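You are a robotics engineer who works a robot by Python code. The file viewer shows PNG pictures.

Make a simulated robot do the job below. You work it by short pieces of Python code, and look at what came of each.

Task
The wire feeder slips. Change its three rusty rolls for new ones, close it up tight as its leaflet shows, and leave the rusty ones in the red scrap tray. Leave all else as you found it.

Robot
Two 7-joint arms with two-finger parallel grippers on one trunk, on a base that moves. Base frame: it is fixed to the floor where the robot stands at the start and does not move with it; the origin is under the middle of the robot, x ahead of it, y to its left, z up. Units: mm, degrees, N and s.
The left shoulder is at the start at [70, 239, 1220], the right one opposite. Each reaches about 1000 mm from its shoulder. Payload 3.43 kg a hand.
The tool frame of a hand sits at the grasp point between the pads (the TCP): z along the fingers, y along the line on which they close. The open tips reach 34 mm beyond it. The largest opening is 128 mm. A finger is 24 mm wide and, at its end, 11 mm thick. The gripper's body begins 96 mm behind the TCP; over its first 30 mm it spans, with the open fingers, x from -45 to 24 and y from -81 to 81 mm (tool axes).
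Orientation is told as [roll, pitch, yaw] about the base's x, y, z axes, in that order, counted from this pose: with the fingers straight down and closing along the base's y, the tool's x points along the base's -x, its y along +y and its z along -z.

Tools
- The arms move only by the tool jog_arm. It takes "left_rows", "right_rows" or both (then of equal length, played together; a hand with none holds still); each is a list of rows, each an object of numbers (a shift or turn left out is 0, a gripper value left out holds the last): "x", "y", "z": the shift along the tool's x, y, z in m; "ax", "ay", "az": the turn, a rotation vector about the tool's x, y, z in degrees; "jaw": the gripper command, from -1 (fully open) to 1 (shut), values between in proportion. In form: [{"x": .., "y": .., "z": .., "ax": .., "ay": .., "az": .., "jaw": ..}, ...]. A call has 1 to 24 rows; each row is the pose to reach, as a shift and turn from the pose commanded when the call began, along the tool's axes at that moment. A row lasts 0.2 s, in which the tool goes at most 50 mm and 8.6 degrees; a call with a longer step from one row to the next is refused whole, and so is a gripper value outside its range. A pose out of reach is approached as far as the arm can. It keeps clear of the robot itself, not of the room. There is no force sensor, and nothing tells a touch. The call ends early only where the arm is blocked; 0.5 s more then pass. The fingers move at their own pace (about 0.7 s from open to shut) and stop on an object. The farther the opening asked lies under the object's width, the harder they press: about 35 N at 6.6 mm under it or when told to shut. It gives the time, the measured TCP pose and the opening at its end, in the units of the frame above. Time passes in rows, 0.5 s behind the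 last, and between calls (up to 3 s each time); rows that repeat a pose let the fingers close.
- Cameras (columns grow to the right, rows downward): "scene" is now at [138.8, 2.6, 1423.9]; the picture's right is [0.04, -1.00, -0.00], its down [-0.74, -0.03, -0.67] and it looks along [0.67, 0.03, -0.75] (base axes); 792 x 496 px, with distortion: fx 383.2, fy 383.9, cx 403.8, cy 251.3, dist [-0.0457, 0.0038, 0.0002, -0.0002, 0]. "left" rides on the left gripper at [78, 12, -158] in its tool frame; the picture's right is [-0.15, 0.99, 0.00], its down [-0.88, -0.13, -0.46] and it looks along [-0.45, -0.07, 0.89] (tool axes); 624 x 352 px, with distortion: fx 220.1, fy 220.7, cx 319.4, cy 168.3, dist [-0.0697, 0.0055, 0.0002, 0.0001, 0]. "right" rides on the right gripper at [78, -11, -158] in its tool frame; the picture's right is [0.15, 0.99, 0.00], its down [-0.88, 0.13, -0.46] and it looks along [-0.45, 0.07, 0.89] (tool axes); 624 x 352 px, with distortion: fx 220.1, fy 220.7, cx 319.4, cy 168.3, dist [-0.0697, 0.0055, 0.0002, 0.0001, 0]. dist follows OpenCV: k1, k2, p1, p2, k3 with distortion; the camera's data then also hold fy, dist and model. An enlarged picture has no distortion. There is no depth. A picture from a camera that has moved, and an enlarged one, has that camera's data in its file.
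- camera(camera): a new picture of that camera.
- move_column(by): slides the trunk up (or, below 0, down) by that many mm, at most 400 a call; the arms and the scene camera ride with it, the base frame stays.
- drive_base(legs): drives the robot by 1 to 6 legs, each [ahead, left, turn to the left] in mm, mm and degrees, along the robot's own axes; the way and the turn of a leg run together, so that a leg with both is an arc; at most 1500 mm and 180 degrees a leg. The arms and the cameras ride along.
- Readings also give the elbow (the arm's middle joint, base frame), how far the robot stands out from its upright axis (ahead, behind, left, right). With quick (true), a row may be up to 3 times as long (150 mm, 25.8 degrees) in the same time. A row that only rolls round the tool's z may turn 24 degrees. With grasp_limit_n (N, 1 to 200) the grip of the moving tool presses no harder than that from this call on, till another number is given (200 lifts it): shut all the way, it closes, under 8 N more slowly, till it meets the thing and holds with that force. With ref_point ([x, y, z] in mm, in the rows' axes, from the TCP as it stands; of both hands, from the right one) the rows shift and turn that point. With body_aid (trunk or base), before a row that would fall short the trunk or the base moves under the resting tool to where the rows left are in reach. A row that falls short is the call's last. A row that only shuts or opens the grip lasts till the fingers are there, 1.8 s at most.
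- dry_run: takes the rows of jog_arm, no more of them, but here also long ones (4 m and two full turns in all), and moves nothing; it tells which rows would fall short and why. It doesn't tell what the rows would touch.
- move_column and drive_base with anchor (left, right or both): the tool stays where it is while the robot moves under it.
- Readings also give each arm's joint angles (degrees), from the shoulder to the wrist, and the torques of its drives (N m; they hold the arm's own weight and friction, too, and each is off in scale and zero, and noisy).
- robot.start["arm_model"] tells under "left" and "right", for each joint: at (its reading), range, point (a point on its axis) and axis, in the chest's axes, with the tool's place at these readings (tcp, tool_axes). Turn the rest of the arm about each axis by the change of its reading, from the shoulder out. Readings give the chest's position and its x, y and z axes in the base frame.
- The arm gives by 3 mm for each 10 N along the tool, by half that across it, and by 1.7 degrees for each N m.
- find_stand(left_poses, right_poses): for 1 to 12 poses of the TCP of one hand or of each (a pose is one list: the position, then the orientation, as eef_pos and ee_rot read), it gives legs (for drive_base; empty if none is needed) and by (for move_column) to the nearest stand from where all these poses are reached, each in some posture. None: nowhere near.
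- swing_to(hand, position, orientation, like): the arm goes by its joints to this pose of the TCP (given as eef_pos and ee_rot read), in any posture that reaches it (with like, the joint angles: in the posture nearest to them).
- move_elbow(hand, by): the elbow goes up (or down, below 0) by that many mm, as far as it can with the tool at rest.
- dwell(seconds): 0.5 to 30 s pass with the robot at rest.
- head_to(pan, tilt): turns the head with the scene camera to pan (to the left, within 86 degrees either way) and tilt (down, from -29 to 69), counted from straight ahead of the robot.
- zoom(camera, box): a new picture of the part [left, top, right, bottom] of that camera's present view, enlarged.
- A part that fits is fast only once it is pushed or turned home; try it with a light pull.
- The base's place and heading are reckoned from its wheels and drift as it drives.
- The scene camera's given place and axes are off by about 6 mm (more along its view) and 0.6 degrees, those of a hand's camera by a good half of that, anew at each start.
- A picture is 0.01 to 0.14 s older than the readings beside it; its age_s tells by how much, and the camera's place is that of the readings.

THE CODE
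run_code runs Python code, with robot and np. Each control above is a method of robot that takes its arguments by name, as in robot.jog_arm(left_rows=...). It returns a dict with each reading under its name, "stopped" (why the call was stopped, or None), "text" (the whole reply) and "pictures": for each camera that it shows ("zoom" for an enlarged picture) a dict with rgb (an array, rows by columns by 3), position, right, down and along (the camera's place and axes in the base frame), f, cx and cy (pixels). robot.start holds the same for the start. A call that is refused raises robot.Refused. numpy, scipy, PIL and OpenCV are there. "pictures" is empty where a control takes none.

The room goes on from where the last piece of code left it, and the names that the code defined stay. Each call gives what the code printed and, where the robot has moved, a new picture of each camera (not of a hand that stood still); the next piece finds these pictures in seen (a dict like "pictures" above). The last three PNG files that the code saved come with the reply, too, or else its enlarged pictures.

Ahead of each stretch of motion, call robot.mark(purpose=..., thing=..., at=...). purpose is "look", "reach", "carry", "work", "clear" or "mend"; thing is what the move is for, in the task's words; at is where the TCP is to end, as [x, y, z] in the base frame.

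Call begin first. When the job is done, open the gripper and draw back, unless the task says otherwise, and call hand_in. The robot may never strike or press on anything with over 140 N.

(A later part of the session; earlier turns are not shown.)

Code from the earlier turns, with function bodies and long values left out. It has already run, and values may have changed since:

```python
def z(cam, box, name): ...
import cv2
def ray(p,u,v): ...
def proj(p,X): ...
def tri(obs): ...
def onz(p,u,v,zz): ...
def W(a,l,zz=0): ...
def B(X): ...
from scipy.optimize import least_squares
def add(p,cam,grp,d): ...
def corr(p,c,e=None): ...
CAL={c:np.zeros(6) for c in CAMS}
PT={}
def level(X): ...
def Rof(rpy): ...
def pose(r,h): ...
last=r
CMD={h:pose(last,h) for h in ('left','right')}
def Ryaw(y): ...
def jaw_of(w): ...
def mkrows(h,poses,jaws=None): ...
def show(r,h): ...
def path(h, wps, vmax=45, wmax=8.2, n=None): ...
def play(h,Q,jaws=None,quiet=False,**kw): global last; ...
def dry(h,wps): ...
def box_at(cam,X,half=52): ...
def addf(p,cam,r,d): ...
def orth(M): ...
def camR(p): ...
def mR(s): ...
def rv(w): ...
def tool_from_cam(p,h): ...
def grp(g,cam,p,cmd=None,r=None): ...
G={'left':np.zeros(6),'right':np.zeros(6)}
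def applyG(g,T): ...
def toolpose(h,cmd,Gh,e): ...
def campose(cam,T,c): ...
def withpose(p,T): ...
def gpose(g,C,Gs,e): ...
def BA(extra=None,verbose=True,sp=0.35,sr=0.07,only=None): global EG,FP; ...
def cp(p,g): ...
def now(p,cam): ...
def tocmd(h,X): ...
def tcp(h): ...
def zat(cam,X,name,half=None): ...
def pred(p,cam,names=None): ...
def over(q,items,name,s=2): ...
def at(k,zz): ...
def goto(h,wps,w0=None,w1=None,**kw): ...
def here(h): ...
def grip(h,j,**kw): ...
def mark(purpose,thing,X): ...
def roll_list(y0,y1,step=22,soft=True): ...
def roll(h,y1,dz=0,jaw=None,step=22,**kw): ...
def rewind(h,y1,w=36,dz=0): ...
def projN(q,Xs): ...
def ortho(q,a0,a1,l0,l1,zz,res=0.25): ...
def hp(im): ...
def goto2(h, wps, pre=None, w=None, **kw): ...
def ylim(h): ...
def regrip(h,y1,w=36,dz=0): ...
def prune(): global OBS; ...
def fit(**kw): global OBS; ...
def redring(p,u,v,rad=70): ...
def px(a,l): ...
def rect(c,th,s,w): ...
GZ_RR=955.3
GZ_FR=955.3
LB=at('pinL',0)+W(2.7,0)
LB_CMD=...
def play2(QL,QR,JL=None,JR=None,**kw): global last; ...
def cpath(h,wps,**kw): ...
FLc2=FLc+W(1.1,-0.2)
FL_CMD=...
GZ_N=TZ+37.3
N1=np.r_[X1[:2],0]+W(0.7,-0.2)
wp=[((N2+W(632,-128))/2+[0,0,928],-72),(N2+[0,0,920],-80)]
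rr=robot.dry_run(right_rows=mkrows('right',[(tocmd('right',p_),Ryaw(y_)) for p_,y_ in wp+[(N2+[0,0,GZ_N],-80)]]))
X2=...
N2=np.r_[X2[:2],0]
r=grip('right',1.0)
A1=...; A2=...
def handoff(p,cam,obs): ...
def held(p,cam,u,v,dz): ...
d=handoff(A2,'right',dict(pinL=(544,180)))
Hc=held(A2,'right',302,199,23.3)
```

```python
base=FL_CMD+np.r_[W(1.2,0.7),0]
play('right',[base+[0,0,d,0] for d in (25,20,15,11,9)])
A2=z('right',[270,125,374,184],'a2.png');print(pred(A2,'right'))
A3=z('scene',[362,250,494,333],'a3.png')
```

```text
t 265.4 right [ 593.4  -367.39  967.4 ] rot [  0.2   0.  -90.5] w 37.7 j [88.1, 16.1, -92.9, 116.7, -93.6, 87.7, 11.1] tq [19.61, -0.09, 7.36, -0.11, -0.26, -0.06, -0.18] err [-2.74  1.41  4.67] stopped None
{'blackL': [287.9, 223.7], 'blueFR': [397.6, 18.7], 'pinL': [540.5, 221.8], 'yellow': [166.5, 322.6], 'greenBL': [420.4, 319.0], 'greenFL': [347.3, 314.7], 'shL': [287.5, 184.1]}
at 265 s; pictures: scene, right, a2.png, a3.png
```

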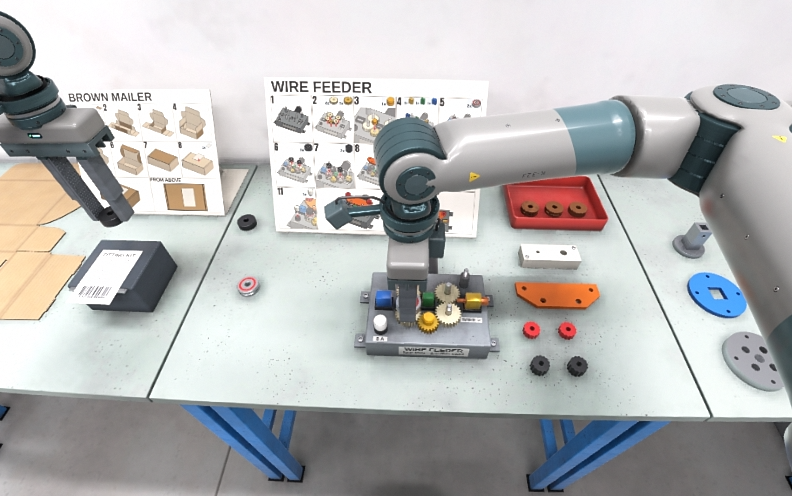

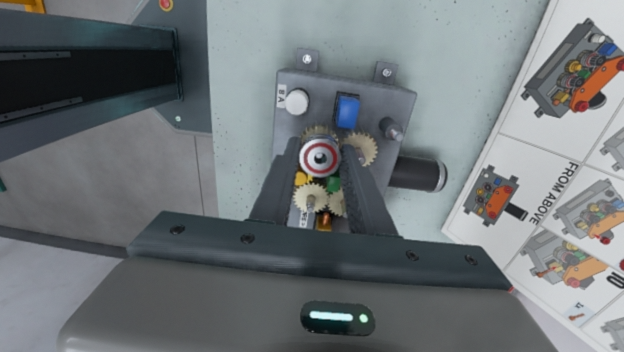

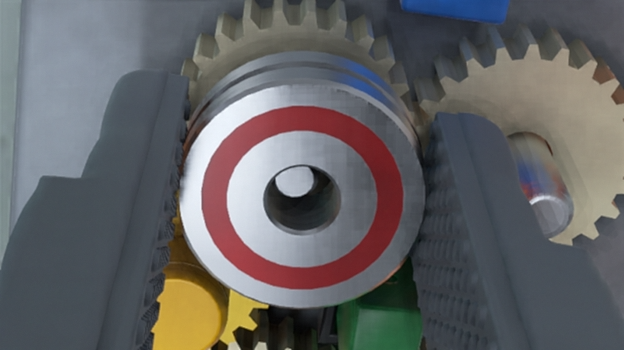

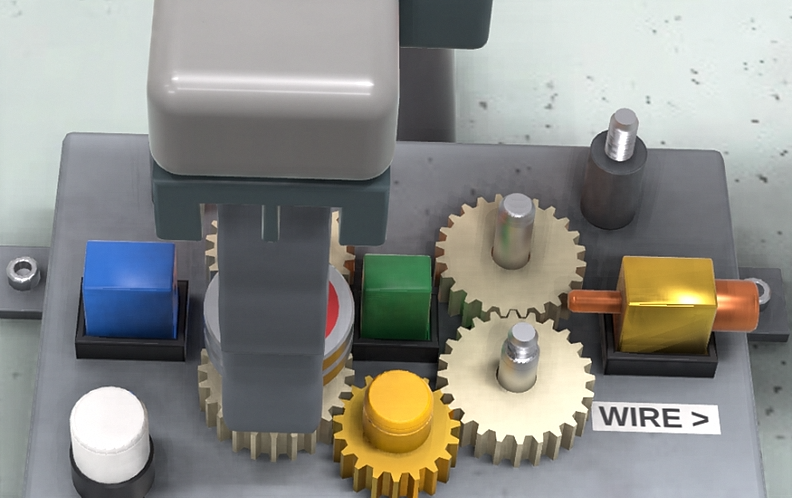

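```python
base=base+np.r_[W(-1.3,0),0]
mark('work','new drive roll',FLc2+[0,0,GZ_FR])
play('right',[base+[0,0,d,0] for d in (12,10,8)])
A2=z('right',[270,125,374,184],'a2.png');print(pred(A2,'right'))
```

```text
t 266.8 right [ 592.76 -365.66  963.4 ] rot [  0.2  -0.1 -90.6] w 37.7 j [87.9, 16.0, -93.1, 116.8, -93.9, 87.6, 11.4] tq [21.88, -0.14, 9.9, 0.56, -0.16, 0.08, -0.12] err [-2.08  3.14  1.67] stopped None
{'blackL': [296.7, 227.7], 'blueFR': [406.7, 21.9], 'pinL': [549.7, 225.5], 'yellow': [173.6, 326.4], 'greenBL': [428.5, 322.9], 'greenFL': [355.3, 318.6], 'shL': [295.7, 187.7]}
at 267 s; pictures: scene, right, a2.png
```

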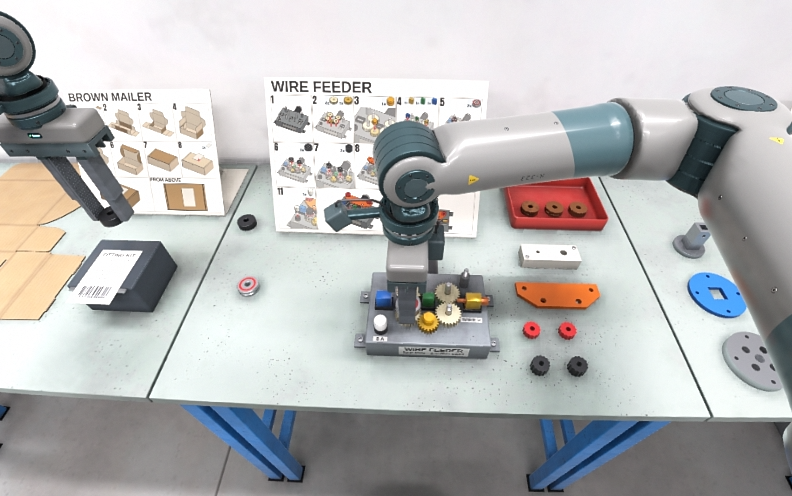

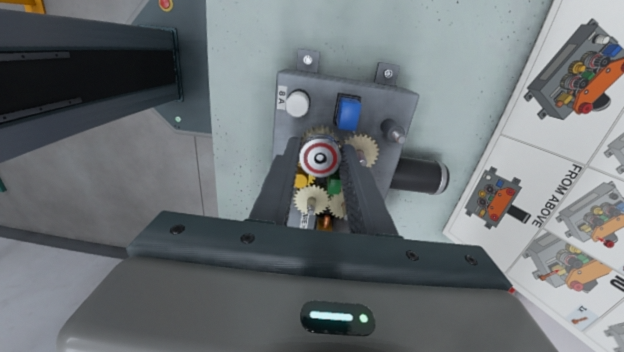

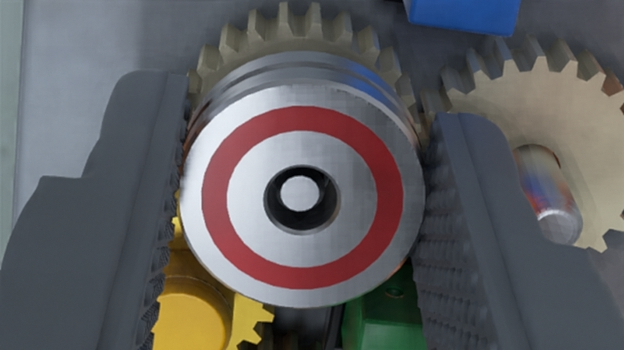

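```python
play('right',[base+[0,0,d,0] for d in (4,0,-2.5)])
A2=z('right',[270,125,374,184],'a2.png');print(pred(A2,'right'))
A3=z('scene',[362,250,494,333],'a3.png')
```

```text
t 267.9 right [ 593.04 -367.79  952.5 ] rot [  0.1   0.  -90.6] w 37.7 j [86.9, 16.1, -93.8, 116.7, -95.1, 87.1, 11.2] tq [21.94, -0.17, 9.32, 0.39, -0.25, 0.35, -0.11] err [-1.8   1.01  1.27] stopped None
{'blackL': [296.7, 260.9], 'blueFR': [412.3, 43.9], 'pinL': [561.9, 256.1], 'shL': [295.7, 216.7]}
at 268 s; pictures: scene, right, a2.png, a3.png
```

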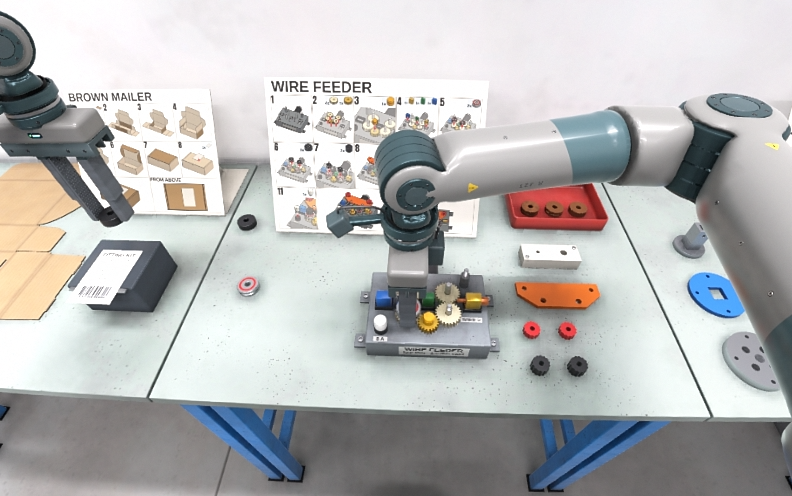

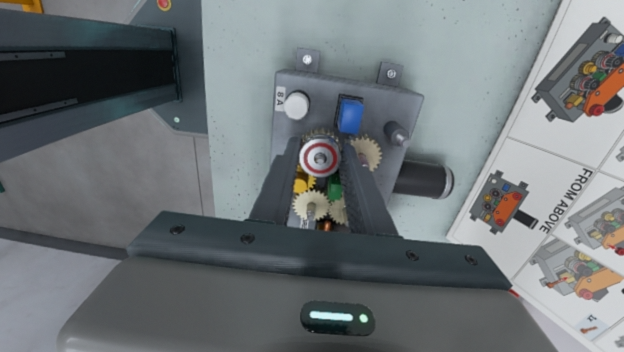

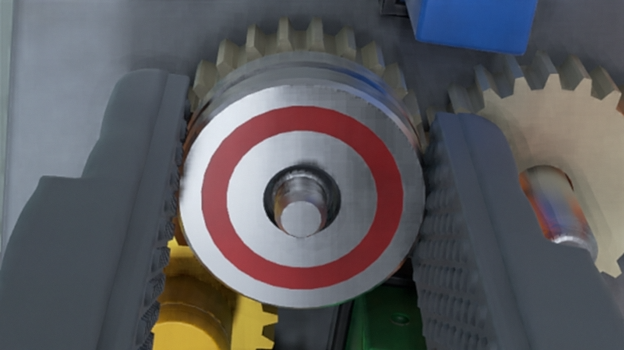

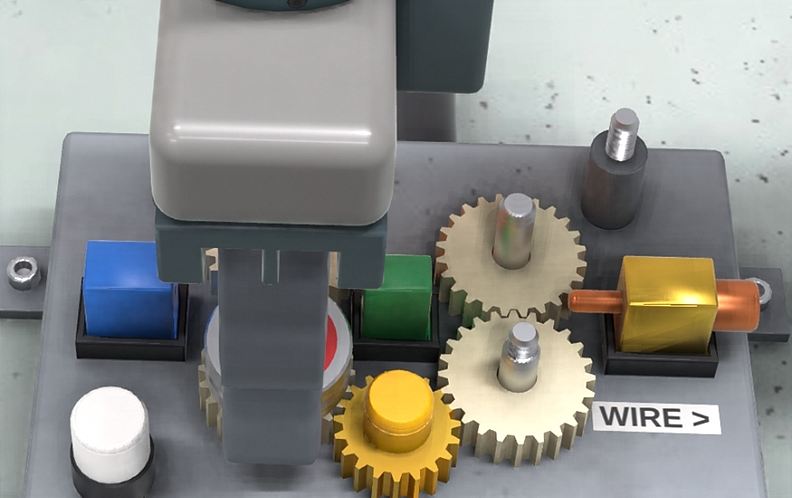

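```python
mark('clear','new drive roll',W(560,-720,1000))
play('right',[base+[0,0,-1.5,0]],[jaw_of(43)])
RWAIT=W(560,-720,1000)
play('right',[base+[0,0,d,0] for d in (2,12,28,45)])
mark('carry','clean rear left roll',LB+[0,0,GZ_RR])
QR=cpath('right',[(W(585,-430,1018),-80),(RWAIT,-5)],vmax=40)
hov=LB_CMD+[0,0,28,0]
QL=path('left',[(tocmd('left',W(650,-200,1045)),-0.6),(hov[:3]+W(0,12,22),-0.6),(hov[:3]+[0,0,8],-0.6),(hov[:3],-0.6)],vmax=36)
print(len(QL),len(QR))
play2(QL,QR)
A2=z('left',[262,125,366,184],'a2.png')
A1=z('left',[235,70,375,160],'a1.png');print(pred(A1,'left'))
A3=z('scene',[362,250,494,333],'a3.png')
```

```text
t 268.5 right [ 592.77 -367.05  954.1 ] rot [  0.1  -0.1 -90.6] w 42.6 j [86.9, 16.1, -93.8, 116.5, -95.0, 87.1, 11.1] tq [22.64, -0.55, 9.64, 1.24, -0.15, 0.14, -0.12] err [-2.06  1.74  1.87] stopped None
t 269.8 right [ 593.95 -366.74 1000.1 ] rot [  0.2   0.  -90.6] w 42.6 j [90.7, 16.2, -90.3, 117.0, -89.8, 89.5, 11.2] tq [22.59, -0.84, 9.8, -0.08, 0.01, 0.26, -0.22] err [-0.88  2.05  1.37] stopped None
15 12
t 274.2 left [ 632.75 -368.51  981.5 ] rot [ 0.1  0.  -0.7] w 38.2 j [90.7, 19.2, -92.7, 112.4, -90.5, 87.5, -87.3] tq [21.49, -2.57, 7.41, -0.41, 0.3, -0.36, 0.04] err [-0.49  1.06 -2.01] stopped None
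t 274.2 right [ 558.76 -717.84  998.3 ] rot [ 0.  -0.3 -5. ] w 42.6 j [90.0, 69.3, -89.1, 134.0, -89.9, 90.6, -110.5] tq [12.66, -0.6, 8.28, 0.55, -0.09, 0.23, -0.1] err [-2.66  3.76 -0.54] stopped None
{'blackL': [328.2, 135.7], 'blackR': [45.3, 179.5], 'blueBL': [553.5, 200.4], 'blueFL': [552.4, 142.4], 'blueFR': [453.0, 156.2], 'pinL': [356.3, 284.9], 'pinR': [111.6, 319.8], 'yellow': [185.4, 67.1], 'brFR': [52.9, 282.0], 'greenBL': [257.9, 237.7], 'greenBR': [190.1, 248.8], 'greenFL': [247.9, 191.2], 'greenFR': [178.1, 203.1], 'footBL': [596.5, 244.5], 'rBR': [121.7, 309.3], 'rFR': [72.4, 156.1], 'shR': [65.1, 164.2], 'tip': [53.4, 237.8], 'shL': [329.7, 123.0]}
at 274 s; pictures: scene, right, left, a2.png, a1.png, a3.png
```

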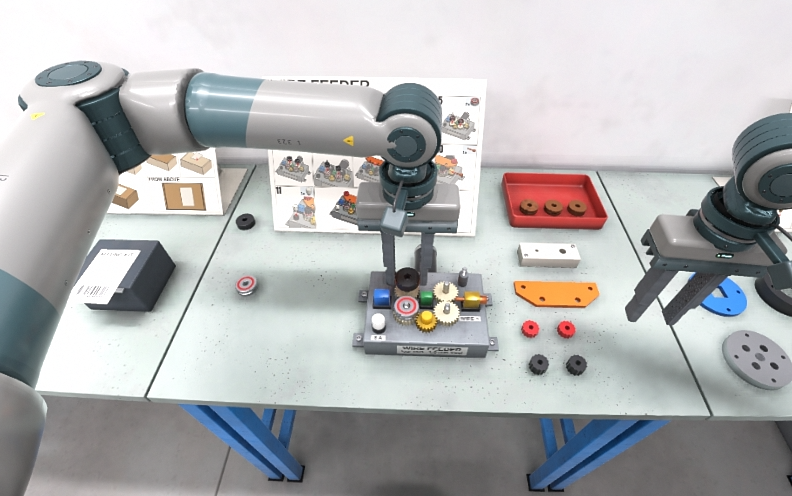

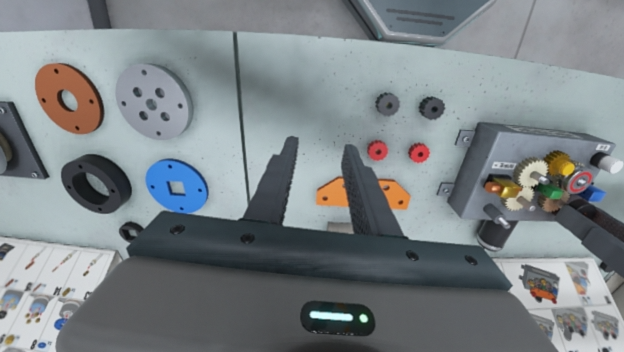

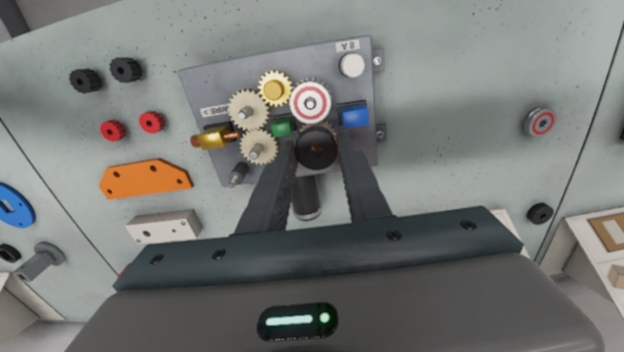

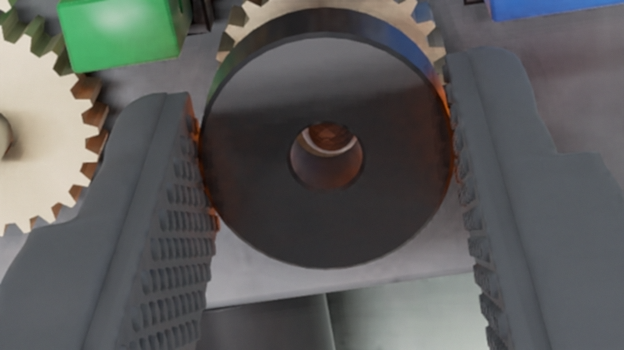

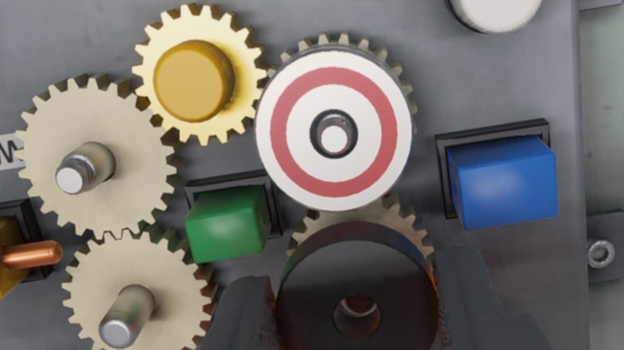

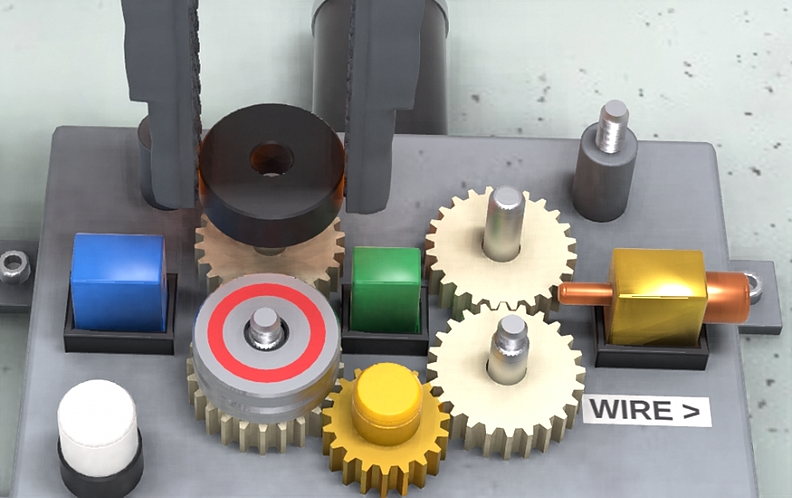

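```python
def locate(cam,obs,sp=2.5,sr=0.2):
    # obs: list of (picture, {name:(u,v)}); returns the tool's true pose from the feeder's points
    def T(e): return toolpose(cam,CMD[cam],G[cam],e)
    def res(e):
        cpn=campose(cam,T(e),CAL[cam]);r=[]
        for p,d in obs:
            for k,uv in d.items(): r+=list(proj(withpose(p,cpn),PT[k])-uv)
        return np.r_[r,e[:3]/sp,e[3:]/sr]
    s=least_squares(res,np.zeros(6))
    with np.printoptions(precision=2,suppress=True): print('off',B(s.x[:3]),s.x[3:],'res',s.fun[:-6])
    return T(s.x)
def intool(p,cam,u,v,tz):
    q=withpose(p,campose(cam,(np.zeros(3),np.eye(3)),CAL[cam]));return onz(q,u,v,tz)
Tt=locate('left',[(A1,dict(shL=(335,138),shR=(69,179.5),pinR=(115,333),yellow=(187,81),footBL=(601,254)))])
hl=intool(A2,'left',327,155.5,24.3);print(hl)
with np.printoptions(precision=2,suppress=True):
    print('hole-pin',B(Tt[0]+Tt[1]@hl-PT['pinL']))
print(last['text'])
```

```text
off [-3.   -0.58 -2.36] [-0.03 -0.08 -0.1 ] res [-1.1  -0.63 -0.73 -0.65  0.05  0.78  1.95  0.38 -0.3   0.07]
[ 2.   0.3 24.3]
hole-pin [-2.27 -0.3  16.68]
time: 274.2
left_eef_pos: [721.3, -126.1, 981.5]
left_ee_rot: [0.1, 0.0, 19.6]
left_grip_width: 38.2
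left_joint angles: [90.7, 19.2, -92.7, 112.4, -90.5, 87.5, -87.3]
left_joint torques: [21.49, -2.57, 7.41, -0.41, 0.3, -0.36, 0.04]
left_elbow: [585.8, 186.3, 1235.0]
right_eef_pos: [773.1, -479.4, 998.3]
right_ee_rot: [0.0, -0.3, 15.3]
right_grip_width: 42.6
right_joint angles: [90.0, 69.3, -89.1, 134.0, -89.9, 90.6, -110.5]
right_joint torques: [12.66, -0.6, 8.28, 0.55, -0.09, 0.23, -0.1]
right_elbow: [703.4, -811.6, 1235.1]
left joints allow a turn about the tool's z of: [80.0, -260.0]
right joints allow a turn about the tool's z of: [280.0, -60.0]
trunk travel left (down, up): [-714.0, 226.0]
robot x, y, heading: [248.5, -310.8, 20.1]
stands out: [569.0, 299.0, 409.0, 700.0]
chest position: [256.4, -309.0, 1231.0]
chest axes: [[0.9388, 0.3443, -0.0039], [-0.3443, 0.9389, 0.0012], [0.004, 0.0002, 1.0]]
head pan, tilt: [2.2, 47.9]
at 274 s; pictures: none, as the robot has not moved
```

```python
base=LB_CMD+np.r_[W(2.4,0.3,2.0),0]
play('left',[base+[0,0,d,0] for d in (25,22,19,16)])
A2=z('left',[262,125,366,184],'a2.png')
A1=z('left',[235,70,375,160],'a1.png');print(pred(A1,'left',['shL','shR','pinR','yellow','footBL']))
```

```text
t 275.4 left [ 634.95 -368.9   972.7 ] rot [ 0.2  0.3 -0.7] w 38.2 j [90.0, 19.1, -93.2, 111.7, -91.2, 87.2, -87.9] tq [21.76, -1.99, 7.48, -1.06, -0.64, -0.7, 0.11] err [-0.69  0.38 -0.81] stopped None
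{'shL': [324.8, 120.3], 'shR': [46.3, 163.7], 'pinR': [96.6, 326.9], 'yellow': [172.8, 61.5], 'footBL': [602.9, 247.1]}
at 275 s; pictures: scene, left, a2.png, a1.png
```

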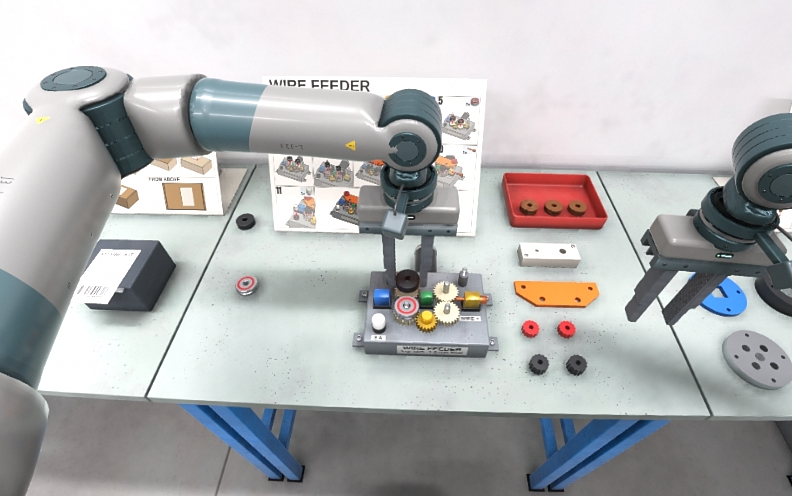

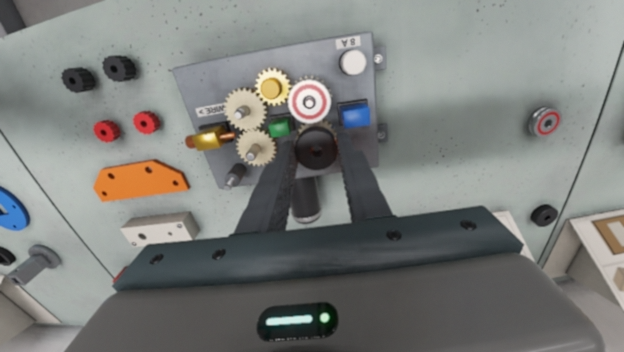

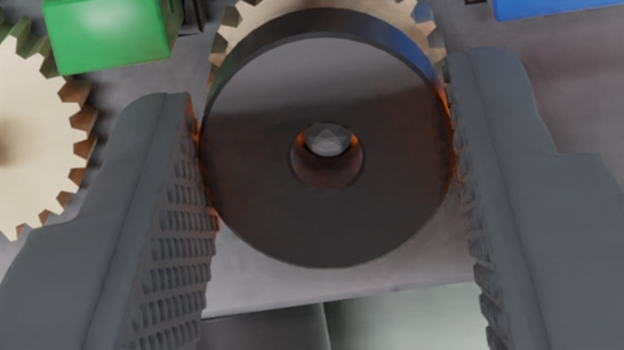

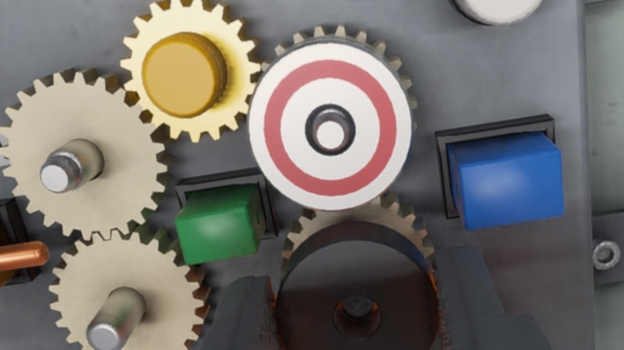

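```python
base=base+np.r_[W(-0.3,0.2),0]
play('left',[base+[0,0,d,0] for d in (12,7,2,-1.5)])
A2=z('left',[262,125,366,184],'a2.png')
A3=z('scene',[362,250,494,333],'a3.png')
```

```text
t 276.5 left [ 634.25 -368.21  956.  ] rot [ 0.3  0.2 -0.7] w 38.2 j [88.5, 18.9, -94.2, 111.4, -93.0, 86.3, -87.9] tq [20.84, -3.12, 7.78, 0.15, -0.86, -1.27, 0.12] err [-1.09  0.86 -0.01] stopped None
at 277 s; pictures: scene, left, a2.png, a3.png
```

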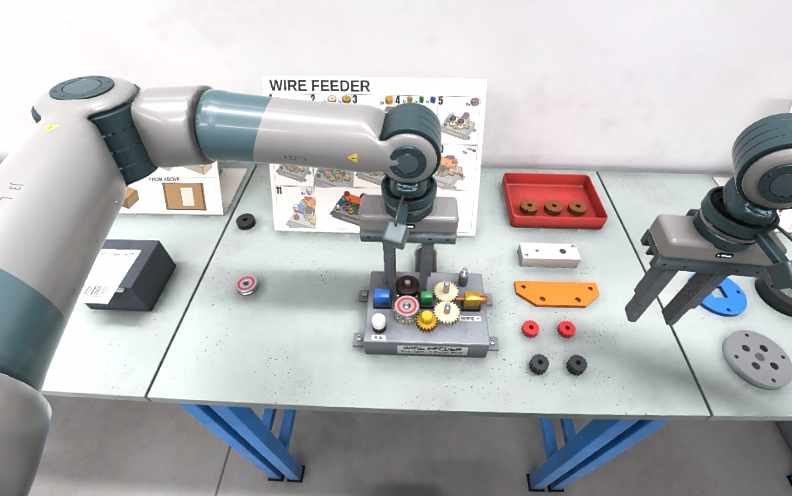

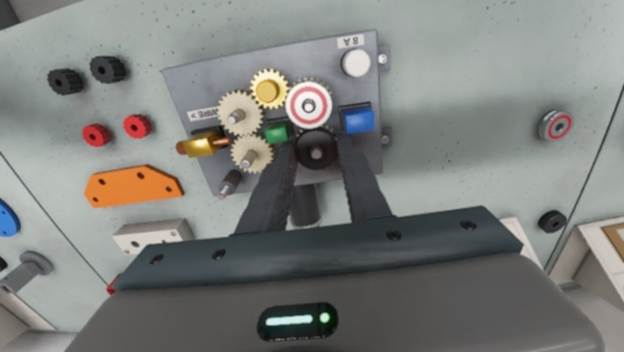

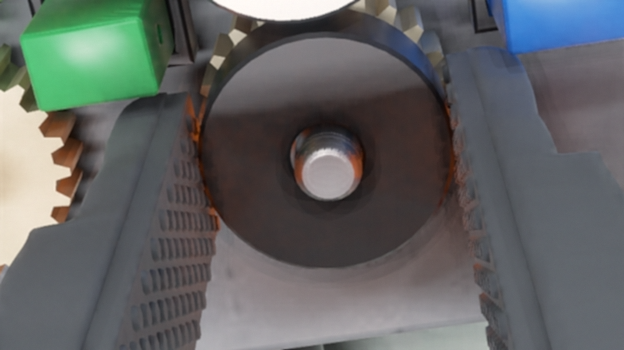

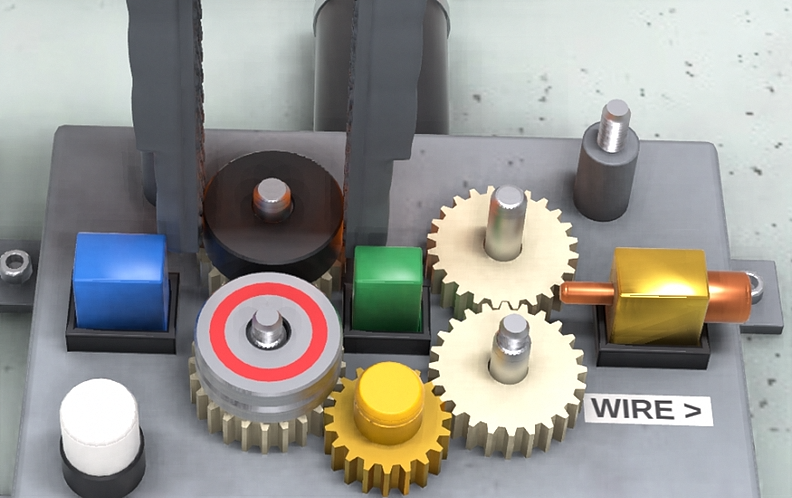

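```python
play('left',[base+np.r_[W(-0.6,0,-2.8),0]]*2,[1.0,jaw_of(46)])
A2=z('left',[262,125,366,184],'a2.png')
mark('reach','first new drive roll',N1+[0,0,GZ_N])
p=tcp('left')
wp=[(p+[0,0,8],-0.6),(p+[0,0,35],-0.6),(p+W(2,25,56),4),(W(655,-200,1000),24),(N1+W(0,-15,962),42),(N1+[0,0,942],45),(N1+[0,0,922],45)]
Q=cpath('left',wp,vmax=32)
play('left',Q,[jaw_of(w) for w in np.interp(np.arange(len(Q)),[3,9],[46,54])])
A1=zat('left',PT['roll1'],'a1.png');c=redring(A1,312,176,150);X1=onz(now(A1,'left'),*c,873.2);print(c,B(X1),B(tcp('left')))
A3=z('scene',[362,250,494,333],'a3.png')
```

```text
t 277.4 left [ 633.07 -369.38  955.4 ] rot [ 0.2  0.1 -0.7] w 46.0 j [88.4, 18.9, -94.3, 111.5, -93.4, 86.2, -87.7] tq [20.65, -2.33, 7.7, 0.16, 0.29, -0.45, 0.09] err [-1.67 -0.3   0.69] stopped None
t 281.5 left [672.16 -70.58 922.5 ] rot [ 0.1 -0.1 44.9] w 54.0 j [85.3, 55.6, -96.0, 113.6, -96.6, 82.1, -76.4] tq [17.18, -1.2, 7.26, 0.94, 0.28, -0.42, 0.26] err [ 0.4  -0.19  0.66] stopped None
[318.3 176.6] [672.1 -67.4 873.2] [672.8 -68.7 922. ]
at 281 s; pictures: scene, left, a2.png, a1.png, a3.png
```

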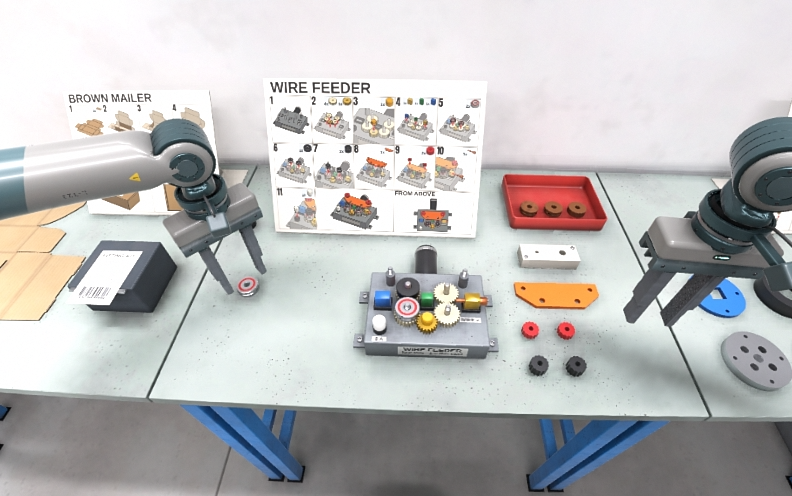

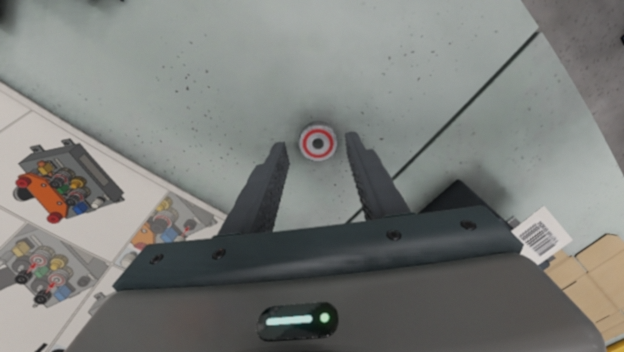

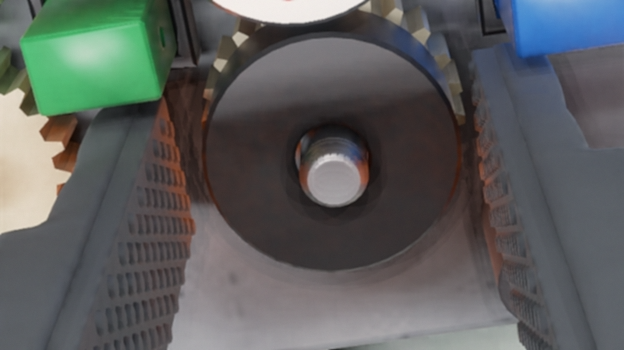

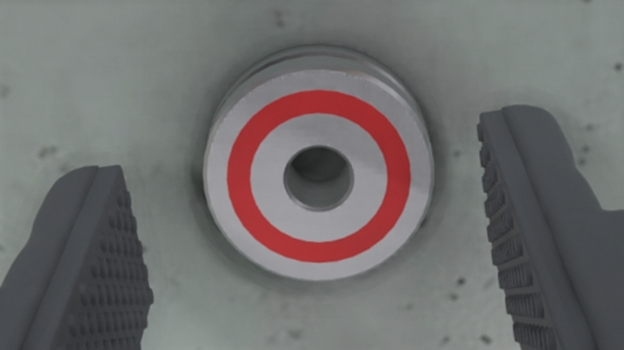

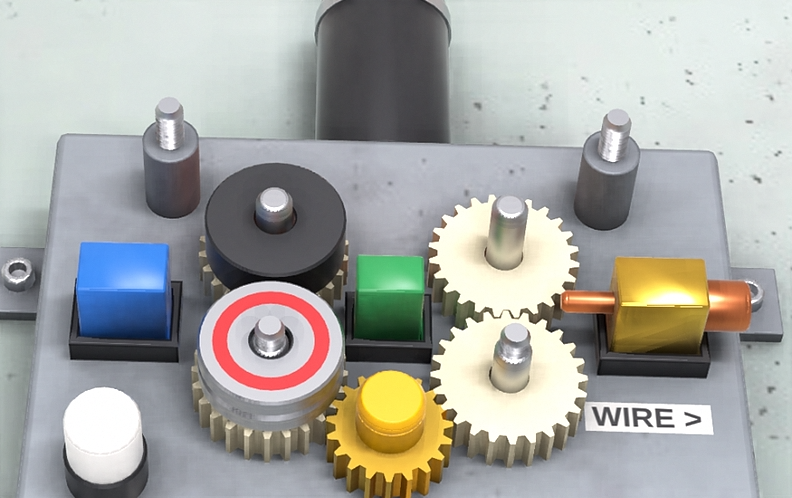

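```python
N1=np.r_[X1[:2],0]+W(0.7,0.7)
goto('left',[(N1+[0,0,GZ_N],45)],n=3)
r=grip('left',1.0)
if 35<r['left_grip_width']<41:
    FRt=at('shR',0)+W(0,1.0)
    mark('carry','new drive roll',FRt+[0,0,GZ_FR])
    wp=[(N1+[0,0,915],45),(N1+W(-8,-25,985),53),(W(620,-280,1015),75),(FRt+W(2,12,1008),89.4),(FRt+[0,0,994],89.4),(FRt+[0,0,985],89.4)]
    goto('left',wp,vmax=36)
    A2=z('left',[262,125,366,184],'a2.png');c=redring(A2,320,170,150);print(c)
    A1=z('left',[235,50,395,180],'a1.png');print(pred(A1,'left'))
    A4=z('left',[235,160,395,250],'a4.png');print(pred(A4,'left'))
```

```text
t 282.5 left [673.05 -70.48 896.7 ] rot [ 0.1 -0.1 44.9] w 54.0 j [82.8, 55.1, -96.8, 112.4, -98.9, 80.0, -76.6] tq [16.88, -1.26, 6.92, 0.73, 0.14, -0.53, 0.16] err [ 1.28 -1.99  0.36] stopped None
t 283.5 left [672.94 -69.91 896.4 ] rot [ 0.1 -0.1 44.9] w 37.3 j [82.8, 55.2, -96.8, 112.4, -98.9, 80.0, -76.6] tq [17.44, -1.04, 7.3, 0.54, 0.43, -0.39, 0.01] err [ 1.17 -1.41  0.06] stopped None
t 287.5 left [ 588.49 -433.39  985.  ] rot [ 0.  -0.1 89.3] w 37.3 j [90.6, 10.0, -93.6, 112.7, -91.1, 86.5, 12.1] tq [21.47, -2.63, 7.39, 0.81, 0.17, -0.53, 0.02] err [-1.31 -1.21 -0.27] stopped None
[327.4 173. ]
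{'blackR': [315.7, 269.0], 'pinR': [211.2, 270.2], 'redR': [103.6, 216.0], 'yellow': [368.3, 315.0], 'footBR': [141.4, 45.5], 'brBR': [68.0, 168.6], 'brFR': [235.4, 233.7], 'brMR': [139.9, 157.2], 'greenBR': [260.8, 312.4], 'greenFR': [291.5, 312.0], 'studR': [113.4, 208.3], 'rBR': [212.8, 261.0], 'rFR': [317.8, 247.2], 'shR': [316.4, 253.7], 'tip': [256.9, 209.7]}
{'blackL': [353.3, 172.6], 'blueBL': [290.2, 276.8], 'blueFL': [333.5, 271.8], 'blueFR': [324.3, 216.6], 'pinL': [216.3, 161.6], 'redL': [144.0, 289.7], 'white': [451.6, 230.8], 'yellow': [394.0, 25.8], 'greenBL': [250.7, 77.9], 'greenBR': [237.1, 22.1], 'greenFL': [294.5, 78.3], 'greenFR': [282.0, 21.6], 'footBL': [217.2, 217.3], 'shL': [352.2, 141.6]}
at 288 s; pictures: scene, left, a2.png, a1.png, a4.png
```

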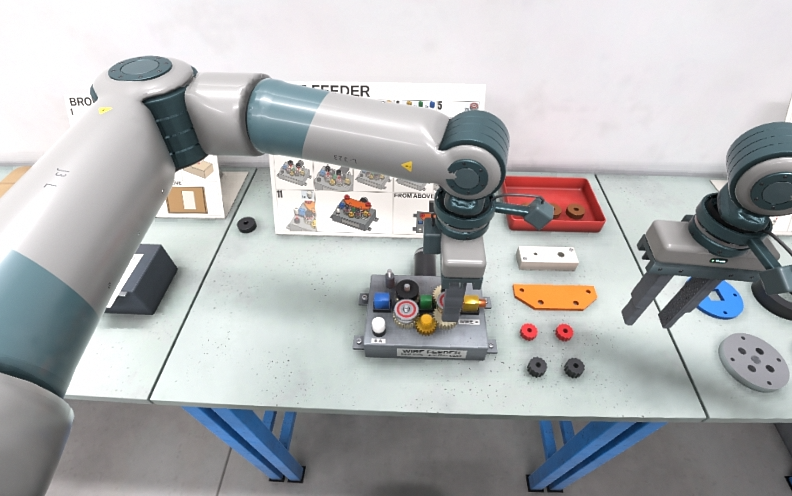

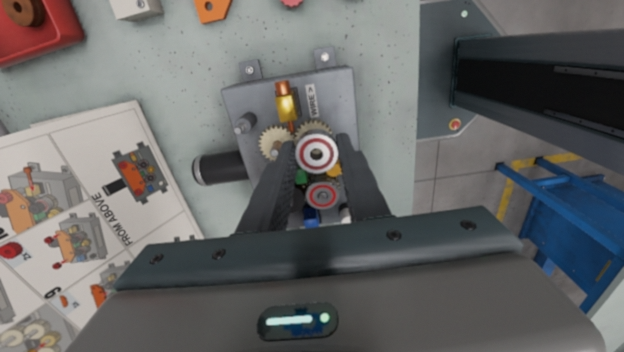

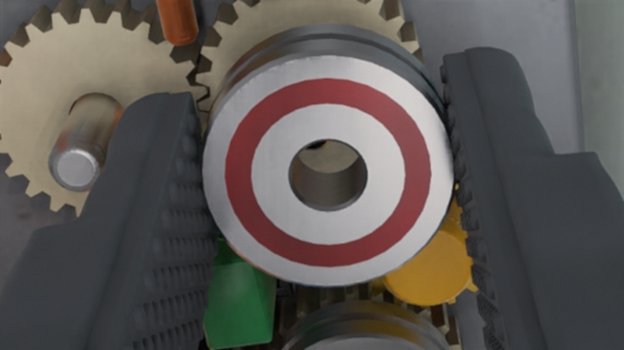

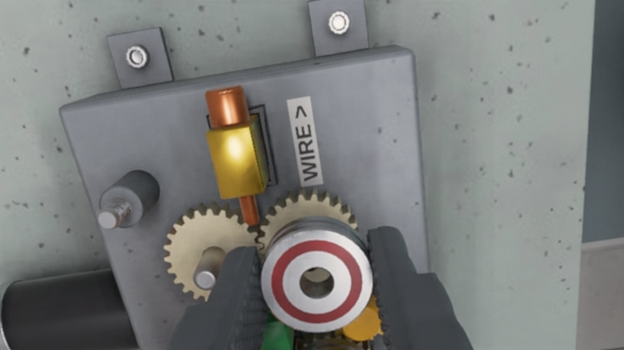

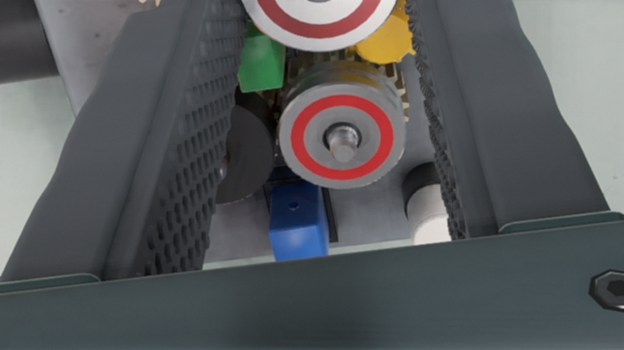

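```python
Tt=locate('left',[(A2,dict(pinR=(75,169))),(A1,dict(pinR=(204.5,281),studR=(106,219),footBR=(136,56))),(A4,dict(shL=(343,153)))])
def ringfit(q,u,v,rad,zz):
    im=q['rgb'].astype(int);m=((im[...,0]-im[...,1])>45).astype(np.uint8)
    yy,xx=np.mgrid[:m.shape[0],:m.shape[1]];m&=((xx-u)**2+(yy-v)**2<rad**2)
    cs,_=cv2.findContours(m,cv2.RETR_CCOMP,cv2.CHAIN_APPROX_NONE);cs=sorted(cs,key=len)[-2:];out=[]
    for c in cs:
        P=np.array([onz(q,*p_[0],zz)[:2] for p_ in c]);s=np.linalg.lstsq(np.c_[2*P,np.ones(len(P))],(P**2).sum(1),rcond=None)[0]
        out.append([s[0],s[1],np.sqrt(s[2]+s[0]**2+s[1]**2)])
    return np.mean(out,0)
with np.printoptions(precision=2,suppress=True):
    print(ringfit(withpose(A4,campose('left',Tt,CAL['left'])),343,137,58,932.0))
    qt=withpose(A2,campose('left',(np.zeros(3),np.eye(3)),CAL['left']))
    for tz in (21,22,23,24,25):
        f_=ringfit(qt,328,173,112,tz);hl=np.r_[f_[:2],tz];print(tz,f_,'hole-shaft',B(Tt[0]+Tt[1]@hl-PT['shR']))
```

```text
off [-3.27 -3.23 -0.54] [-0.06  0.01 -0.06] res [-0.26 -0.1   0.08 -0.86  0.75  0.61 -0.18 -0.46  0.    0.46]
[ 683.04 -140.28   13.39]
21 [ 0.17  0.09 13.36] hole-shaft [-3.38 -2.39 24.91]
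22 [-0.26  0.02 13.44] hole-shaft [-3.3  -1.96 23.91]
23 [-0.69 -0.06 13.51] hole-shaft [-3.22 -1.53 22.91]
24 [-1.12 -0.13 13.59] hole-shaft [-3.15 -1.1  21.91]
25 [-1.55 -0.2  13.66] hole-shaft [-3.07 -0.67 20.92]
at 288 s; pictures: none, as the robot has not moved
```

```python
base=np.r_[tocmd('left',FRt+W(3.3,2.2,954.0)),89.4]
play('left',[base+[0,0,d,0] for d in (28,24,20,16.5)])
A2=z('left',[262,125,366,184],'a2.png')
A1=z('left',[235,50,395,180],'a1.png');print(pred(A1,'left',['pinR','studR','footBR']))
```

```text
t 288.6 left [ 591.2 -428.1  975.9] rot [-0.2  0.1 89.3] w 37.3 j [89.7, 10.7, -94.3, 112.4, -92.3, 86.0, 11.3] tq [17.16, -2.52, 3.99, -0.02, 0.31, -0.6, 0.14] err [-1.92  1.93  5.13] stopped None
{'pinR': [211.9, 278.9], 'studR': [106.7, 213.2], 'footBR': [137.8, 39.5]}
at 289 s; pictures: scene, left, a2.png, a1.png
```

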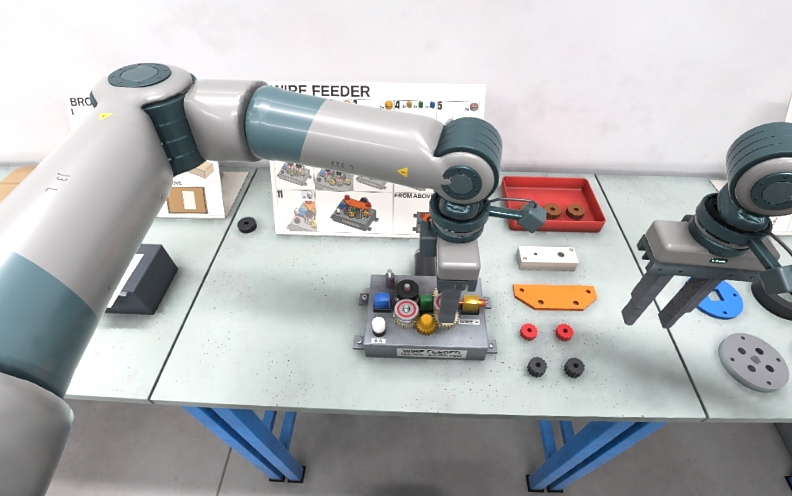

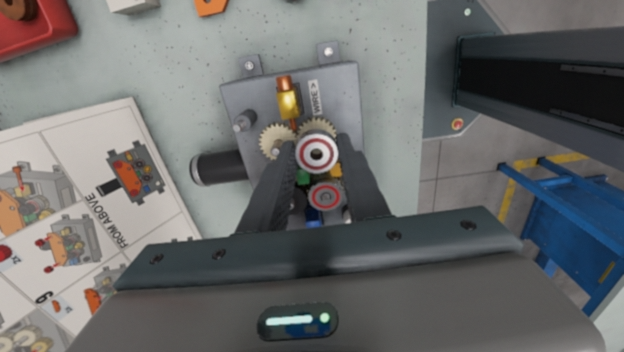

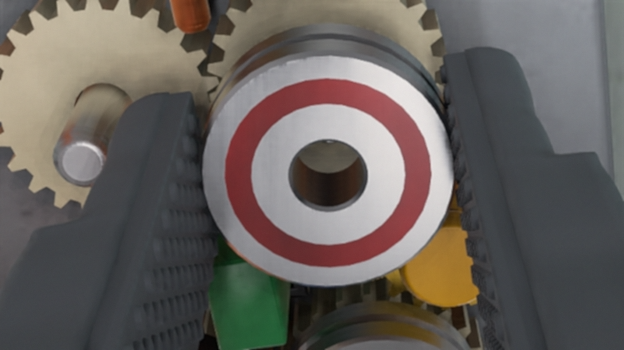

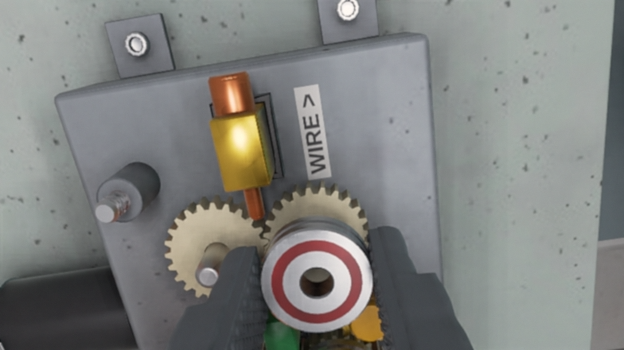

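```python
Tt=locate('left',[(A2,dict(pinR=(79,164))),(A1,dict(pinR=(205,279.5),studR=(104,213),footBR=(136,44)))],sp=5)
hl=np.array([0.0,0.06,21.4])
with np.printoptions(precision=2,suppress=True): print('hole-shaft',B(Tt[0]+Tt[1]@hl-PT['shR']), B(Tt[0]))
A3=z('scene',[385,265,517,348],'a3.png')
print(last['text'])
```

```text
off [-3.22 -1.29  4.76] [-0.06 -0.11  0.12] res [-0.2   0.31  1.38 -1.4  -0.35  0.74 -0.59 -0.12]
hole-shaft [ 0.05  1.89 15.31] [ 591.34 -429.74  975.26]
time: 288.6
left_eef_pos: [703.0, -196.4, 975.9]
left_ee_rot: [-0.2, 0.1, 109.6]
left_grip_width: 37.3
left_joint angles: [89.7, 10.7, -94.3, 112.4, -92.3, 86.0, 11.3]
left_joint torques: [17.16, -2.52, 3.99, -0.02, 0.31, -0.6, 0.14]
left_elbow: [619.7, 134.0, 1238.0]
right_eef_pos: [774.2, -480.6, 998.3]
right_ee_rot: [0.1, -0.2, 15.3]
right_grip_width: 42.6
right_joint angles: [88.9, 69.3, -89.7, 133.7, -91.2, 89.6, -110.7]
right_joint torques: [12.72, -0.05, 7.98, -0.17, -0.24, 0.01, -0.14]
right_elbow: [703.5, -811.7, 1238.2]
left joints allow a turn about the tool's z of: [180.0, -160.0]
trunk travel left (down, up): [-722.0, 218.0]
robot x, y, heading: [248.5, -310.8, 20.1]
stands out: [563.0, 299.0, 351.0, 700.0]
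chest position: [255.4, -310.0, 1241.5]
chest axes: [[0.9388, 0.3444, -0.0029], [-0.3444, 0.9388, 0.0014], [0.0032, -0.0003, 1.0]]
head pan, tilt: [2.2, 47.9]
at 289 s; pictures: a3.png
```

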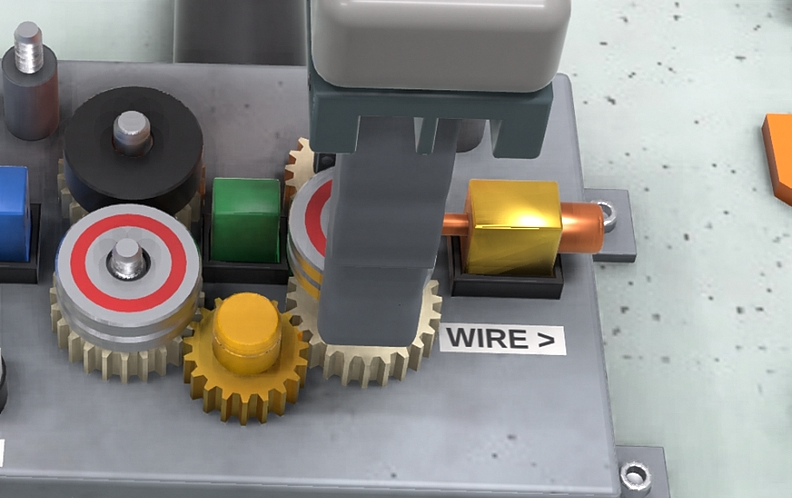

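```python
base=base+np.r_[W(0,-2.0),0]
mark('work','new drive roll',FRt+[0,0,954])
play('left',[base+np.r_[W(0,1.2,22),0]]+[base+[0,0,d,0] for d in (22,19,16)])
A2=z('left',[262,125,366,184],'a2.png')
A1=z('left',[235,50,395,180],'a1.png');print(pred(A1,'left',['pinR','studR','footBR']))
```

```text
t 289.8 left [ 593.96 -430.72  968.3 ] rot [ 0.   0.1 89.3] w 37.3 j [89.2, 10.4, -94.7, 112.1, -92.7, 85.8, 11.4] tq [21.08, -3.54, 7.39, -1.05, 0.04, -0.48, 0.12] err [ 0.84  1.31 -1.97] stopped None
{'pinR': [213.0, 284.7], 'studR': [108.2, 219.6], 'footBR': [139.0, 44.9]}
at 290 s; pictures: scene, left, a2.png, a1.png
```

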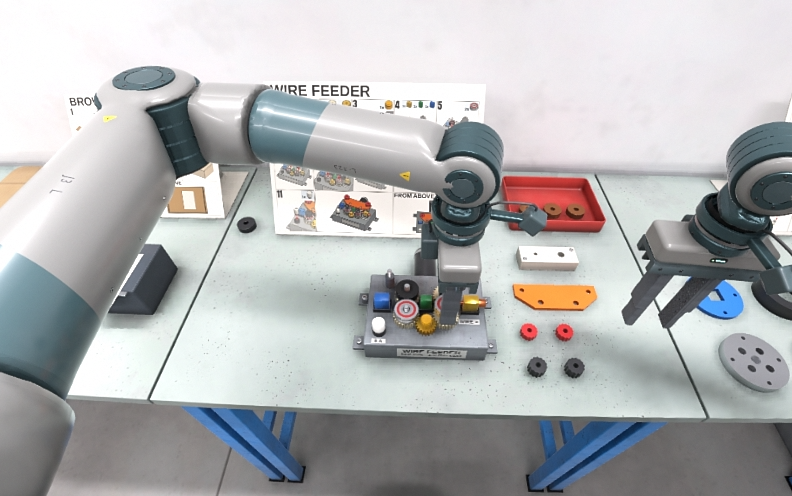

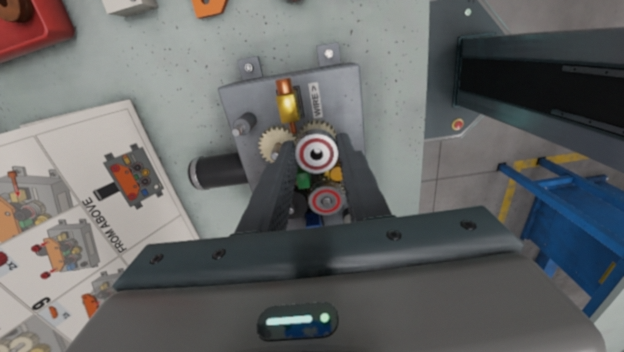

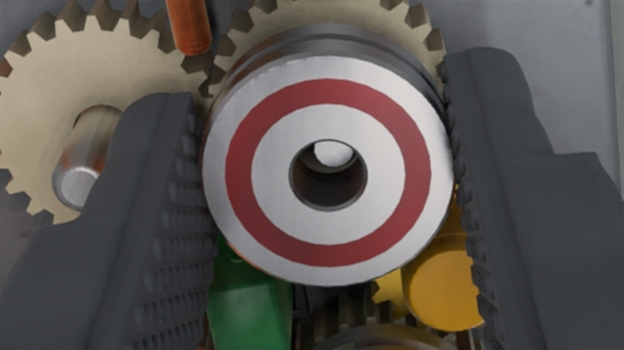

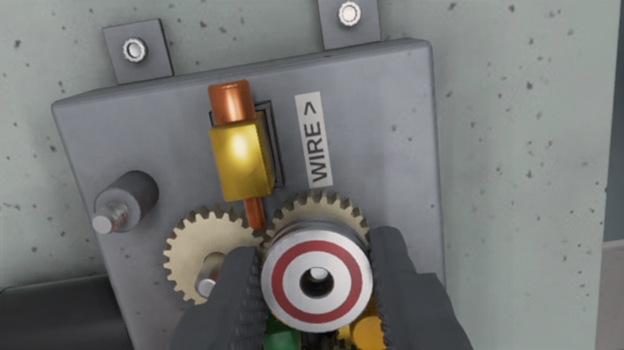

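```python
base=base+np.r_[W(-0.7,-0.6),0]
play('left',[base+[0,0,d,0] for d in (15.5,12.5,9.5)])
A2=z('left',[262,125,366,184],'a2.png')
```

```text
t 291.0 left [ 591.03 -432.3   961.8 ] rot [-0.1  0.1 89.3] w 37.3 j [88.7, 10.3, -95.1, 112.3, -93.5, 85.5, 11.7] tq [20.68, -2.12, 7.77, -0.21, 0.38, -0.45, 0.15] err [-1.39  0.32 -1.97] stopped None
at 291 s; pictures: scene, left, a2.png
```

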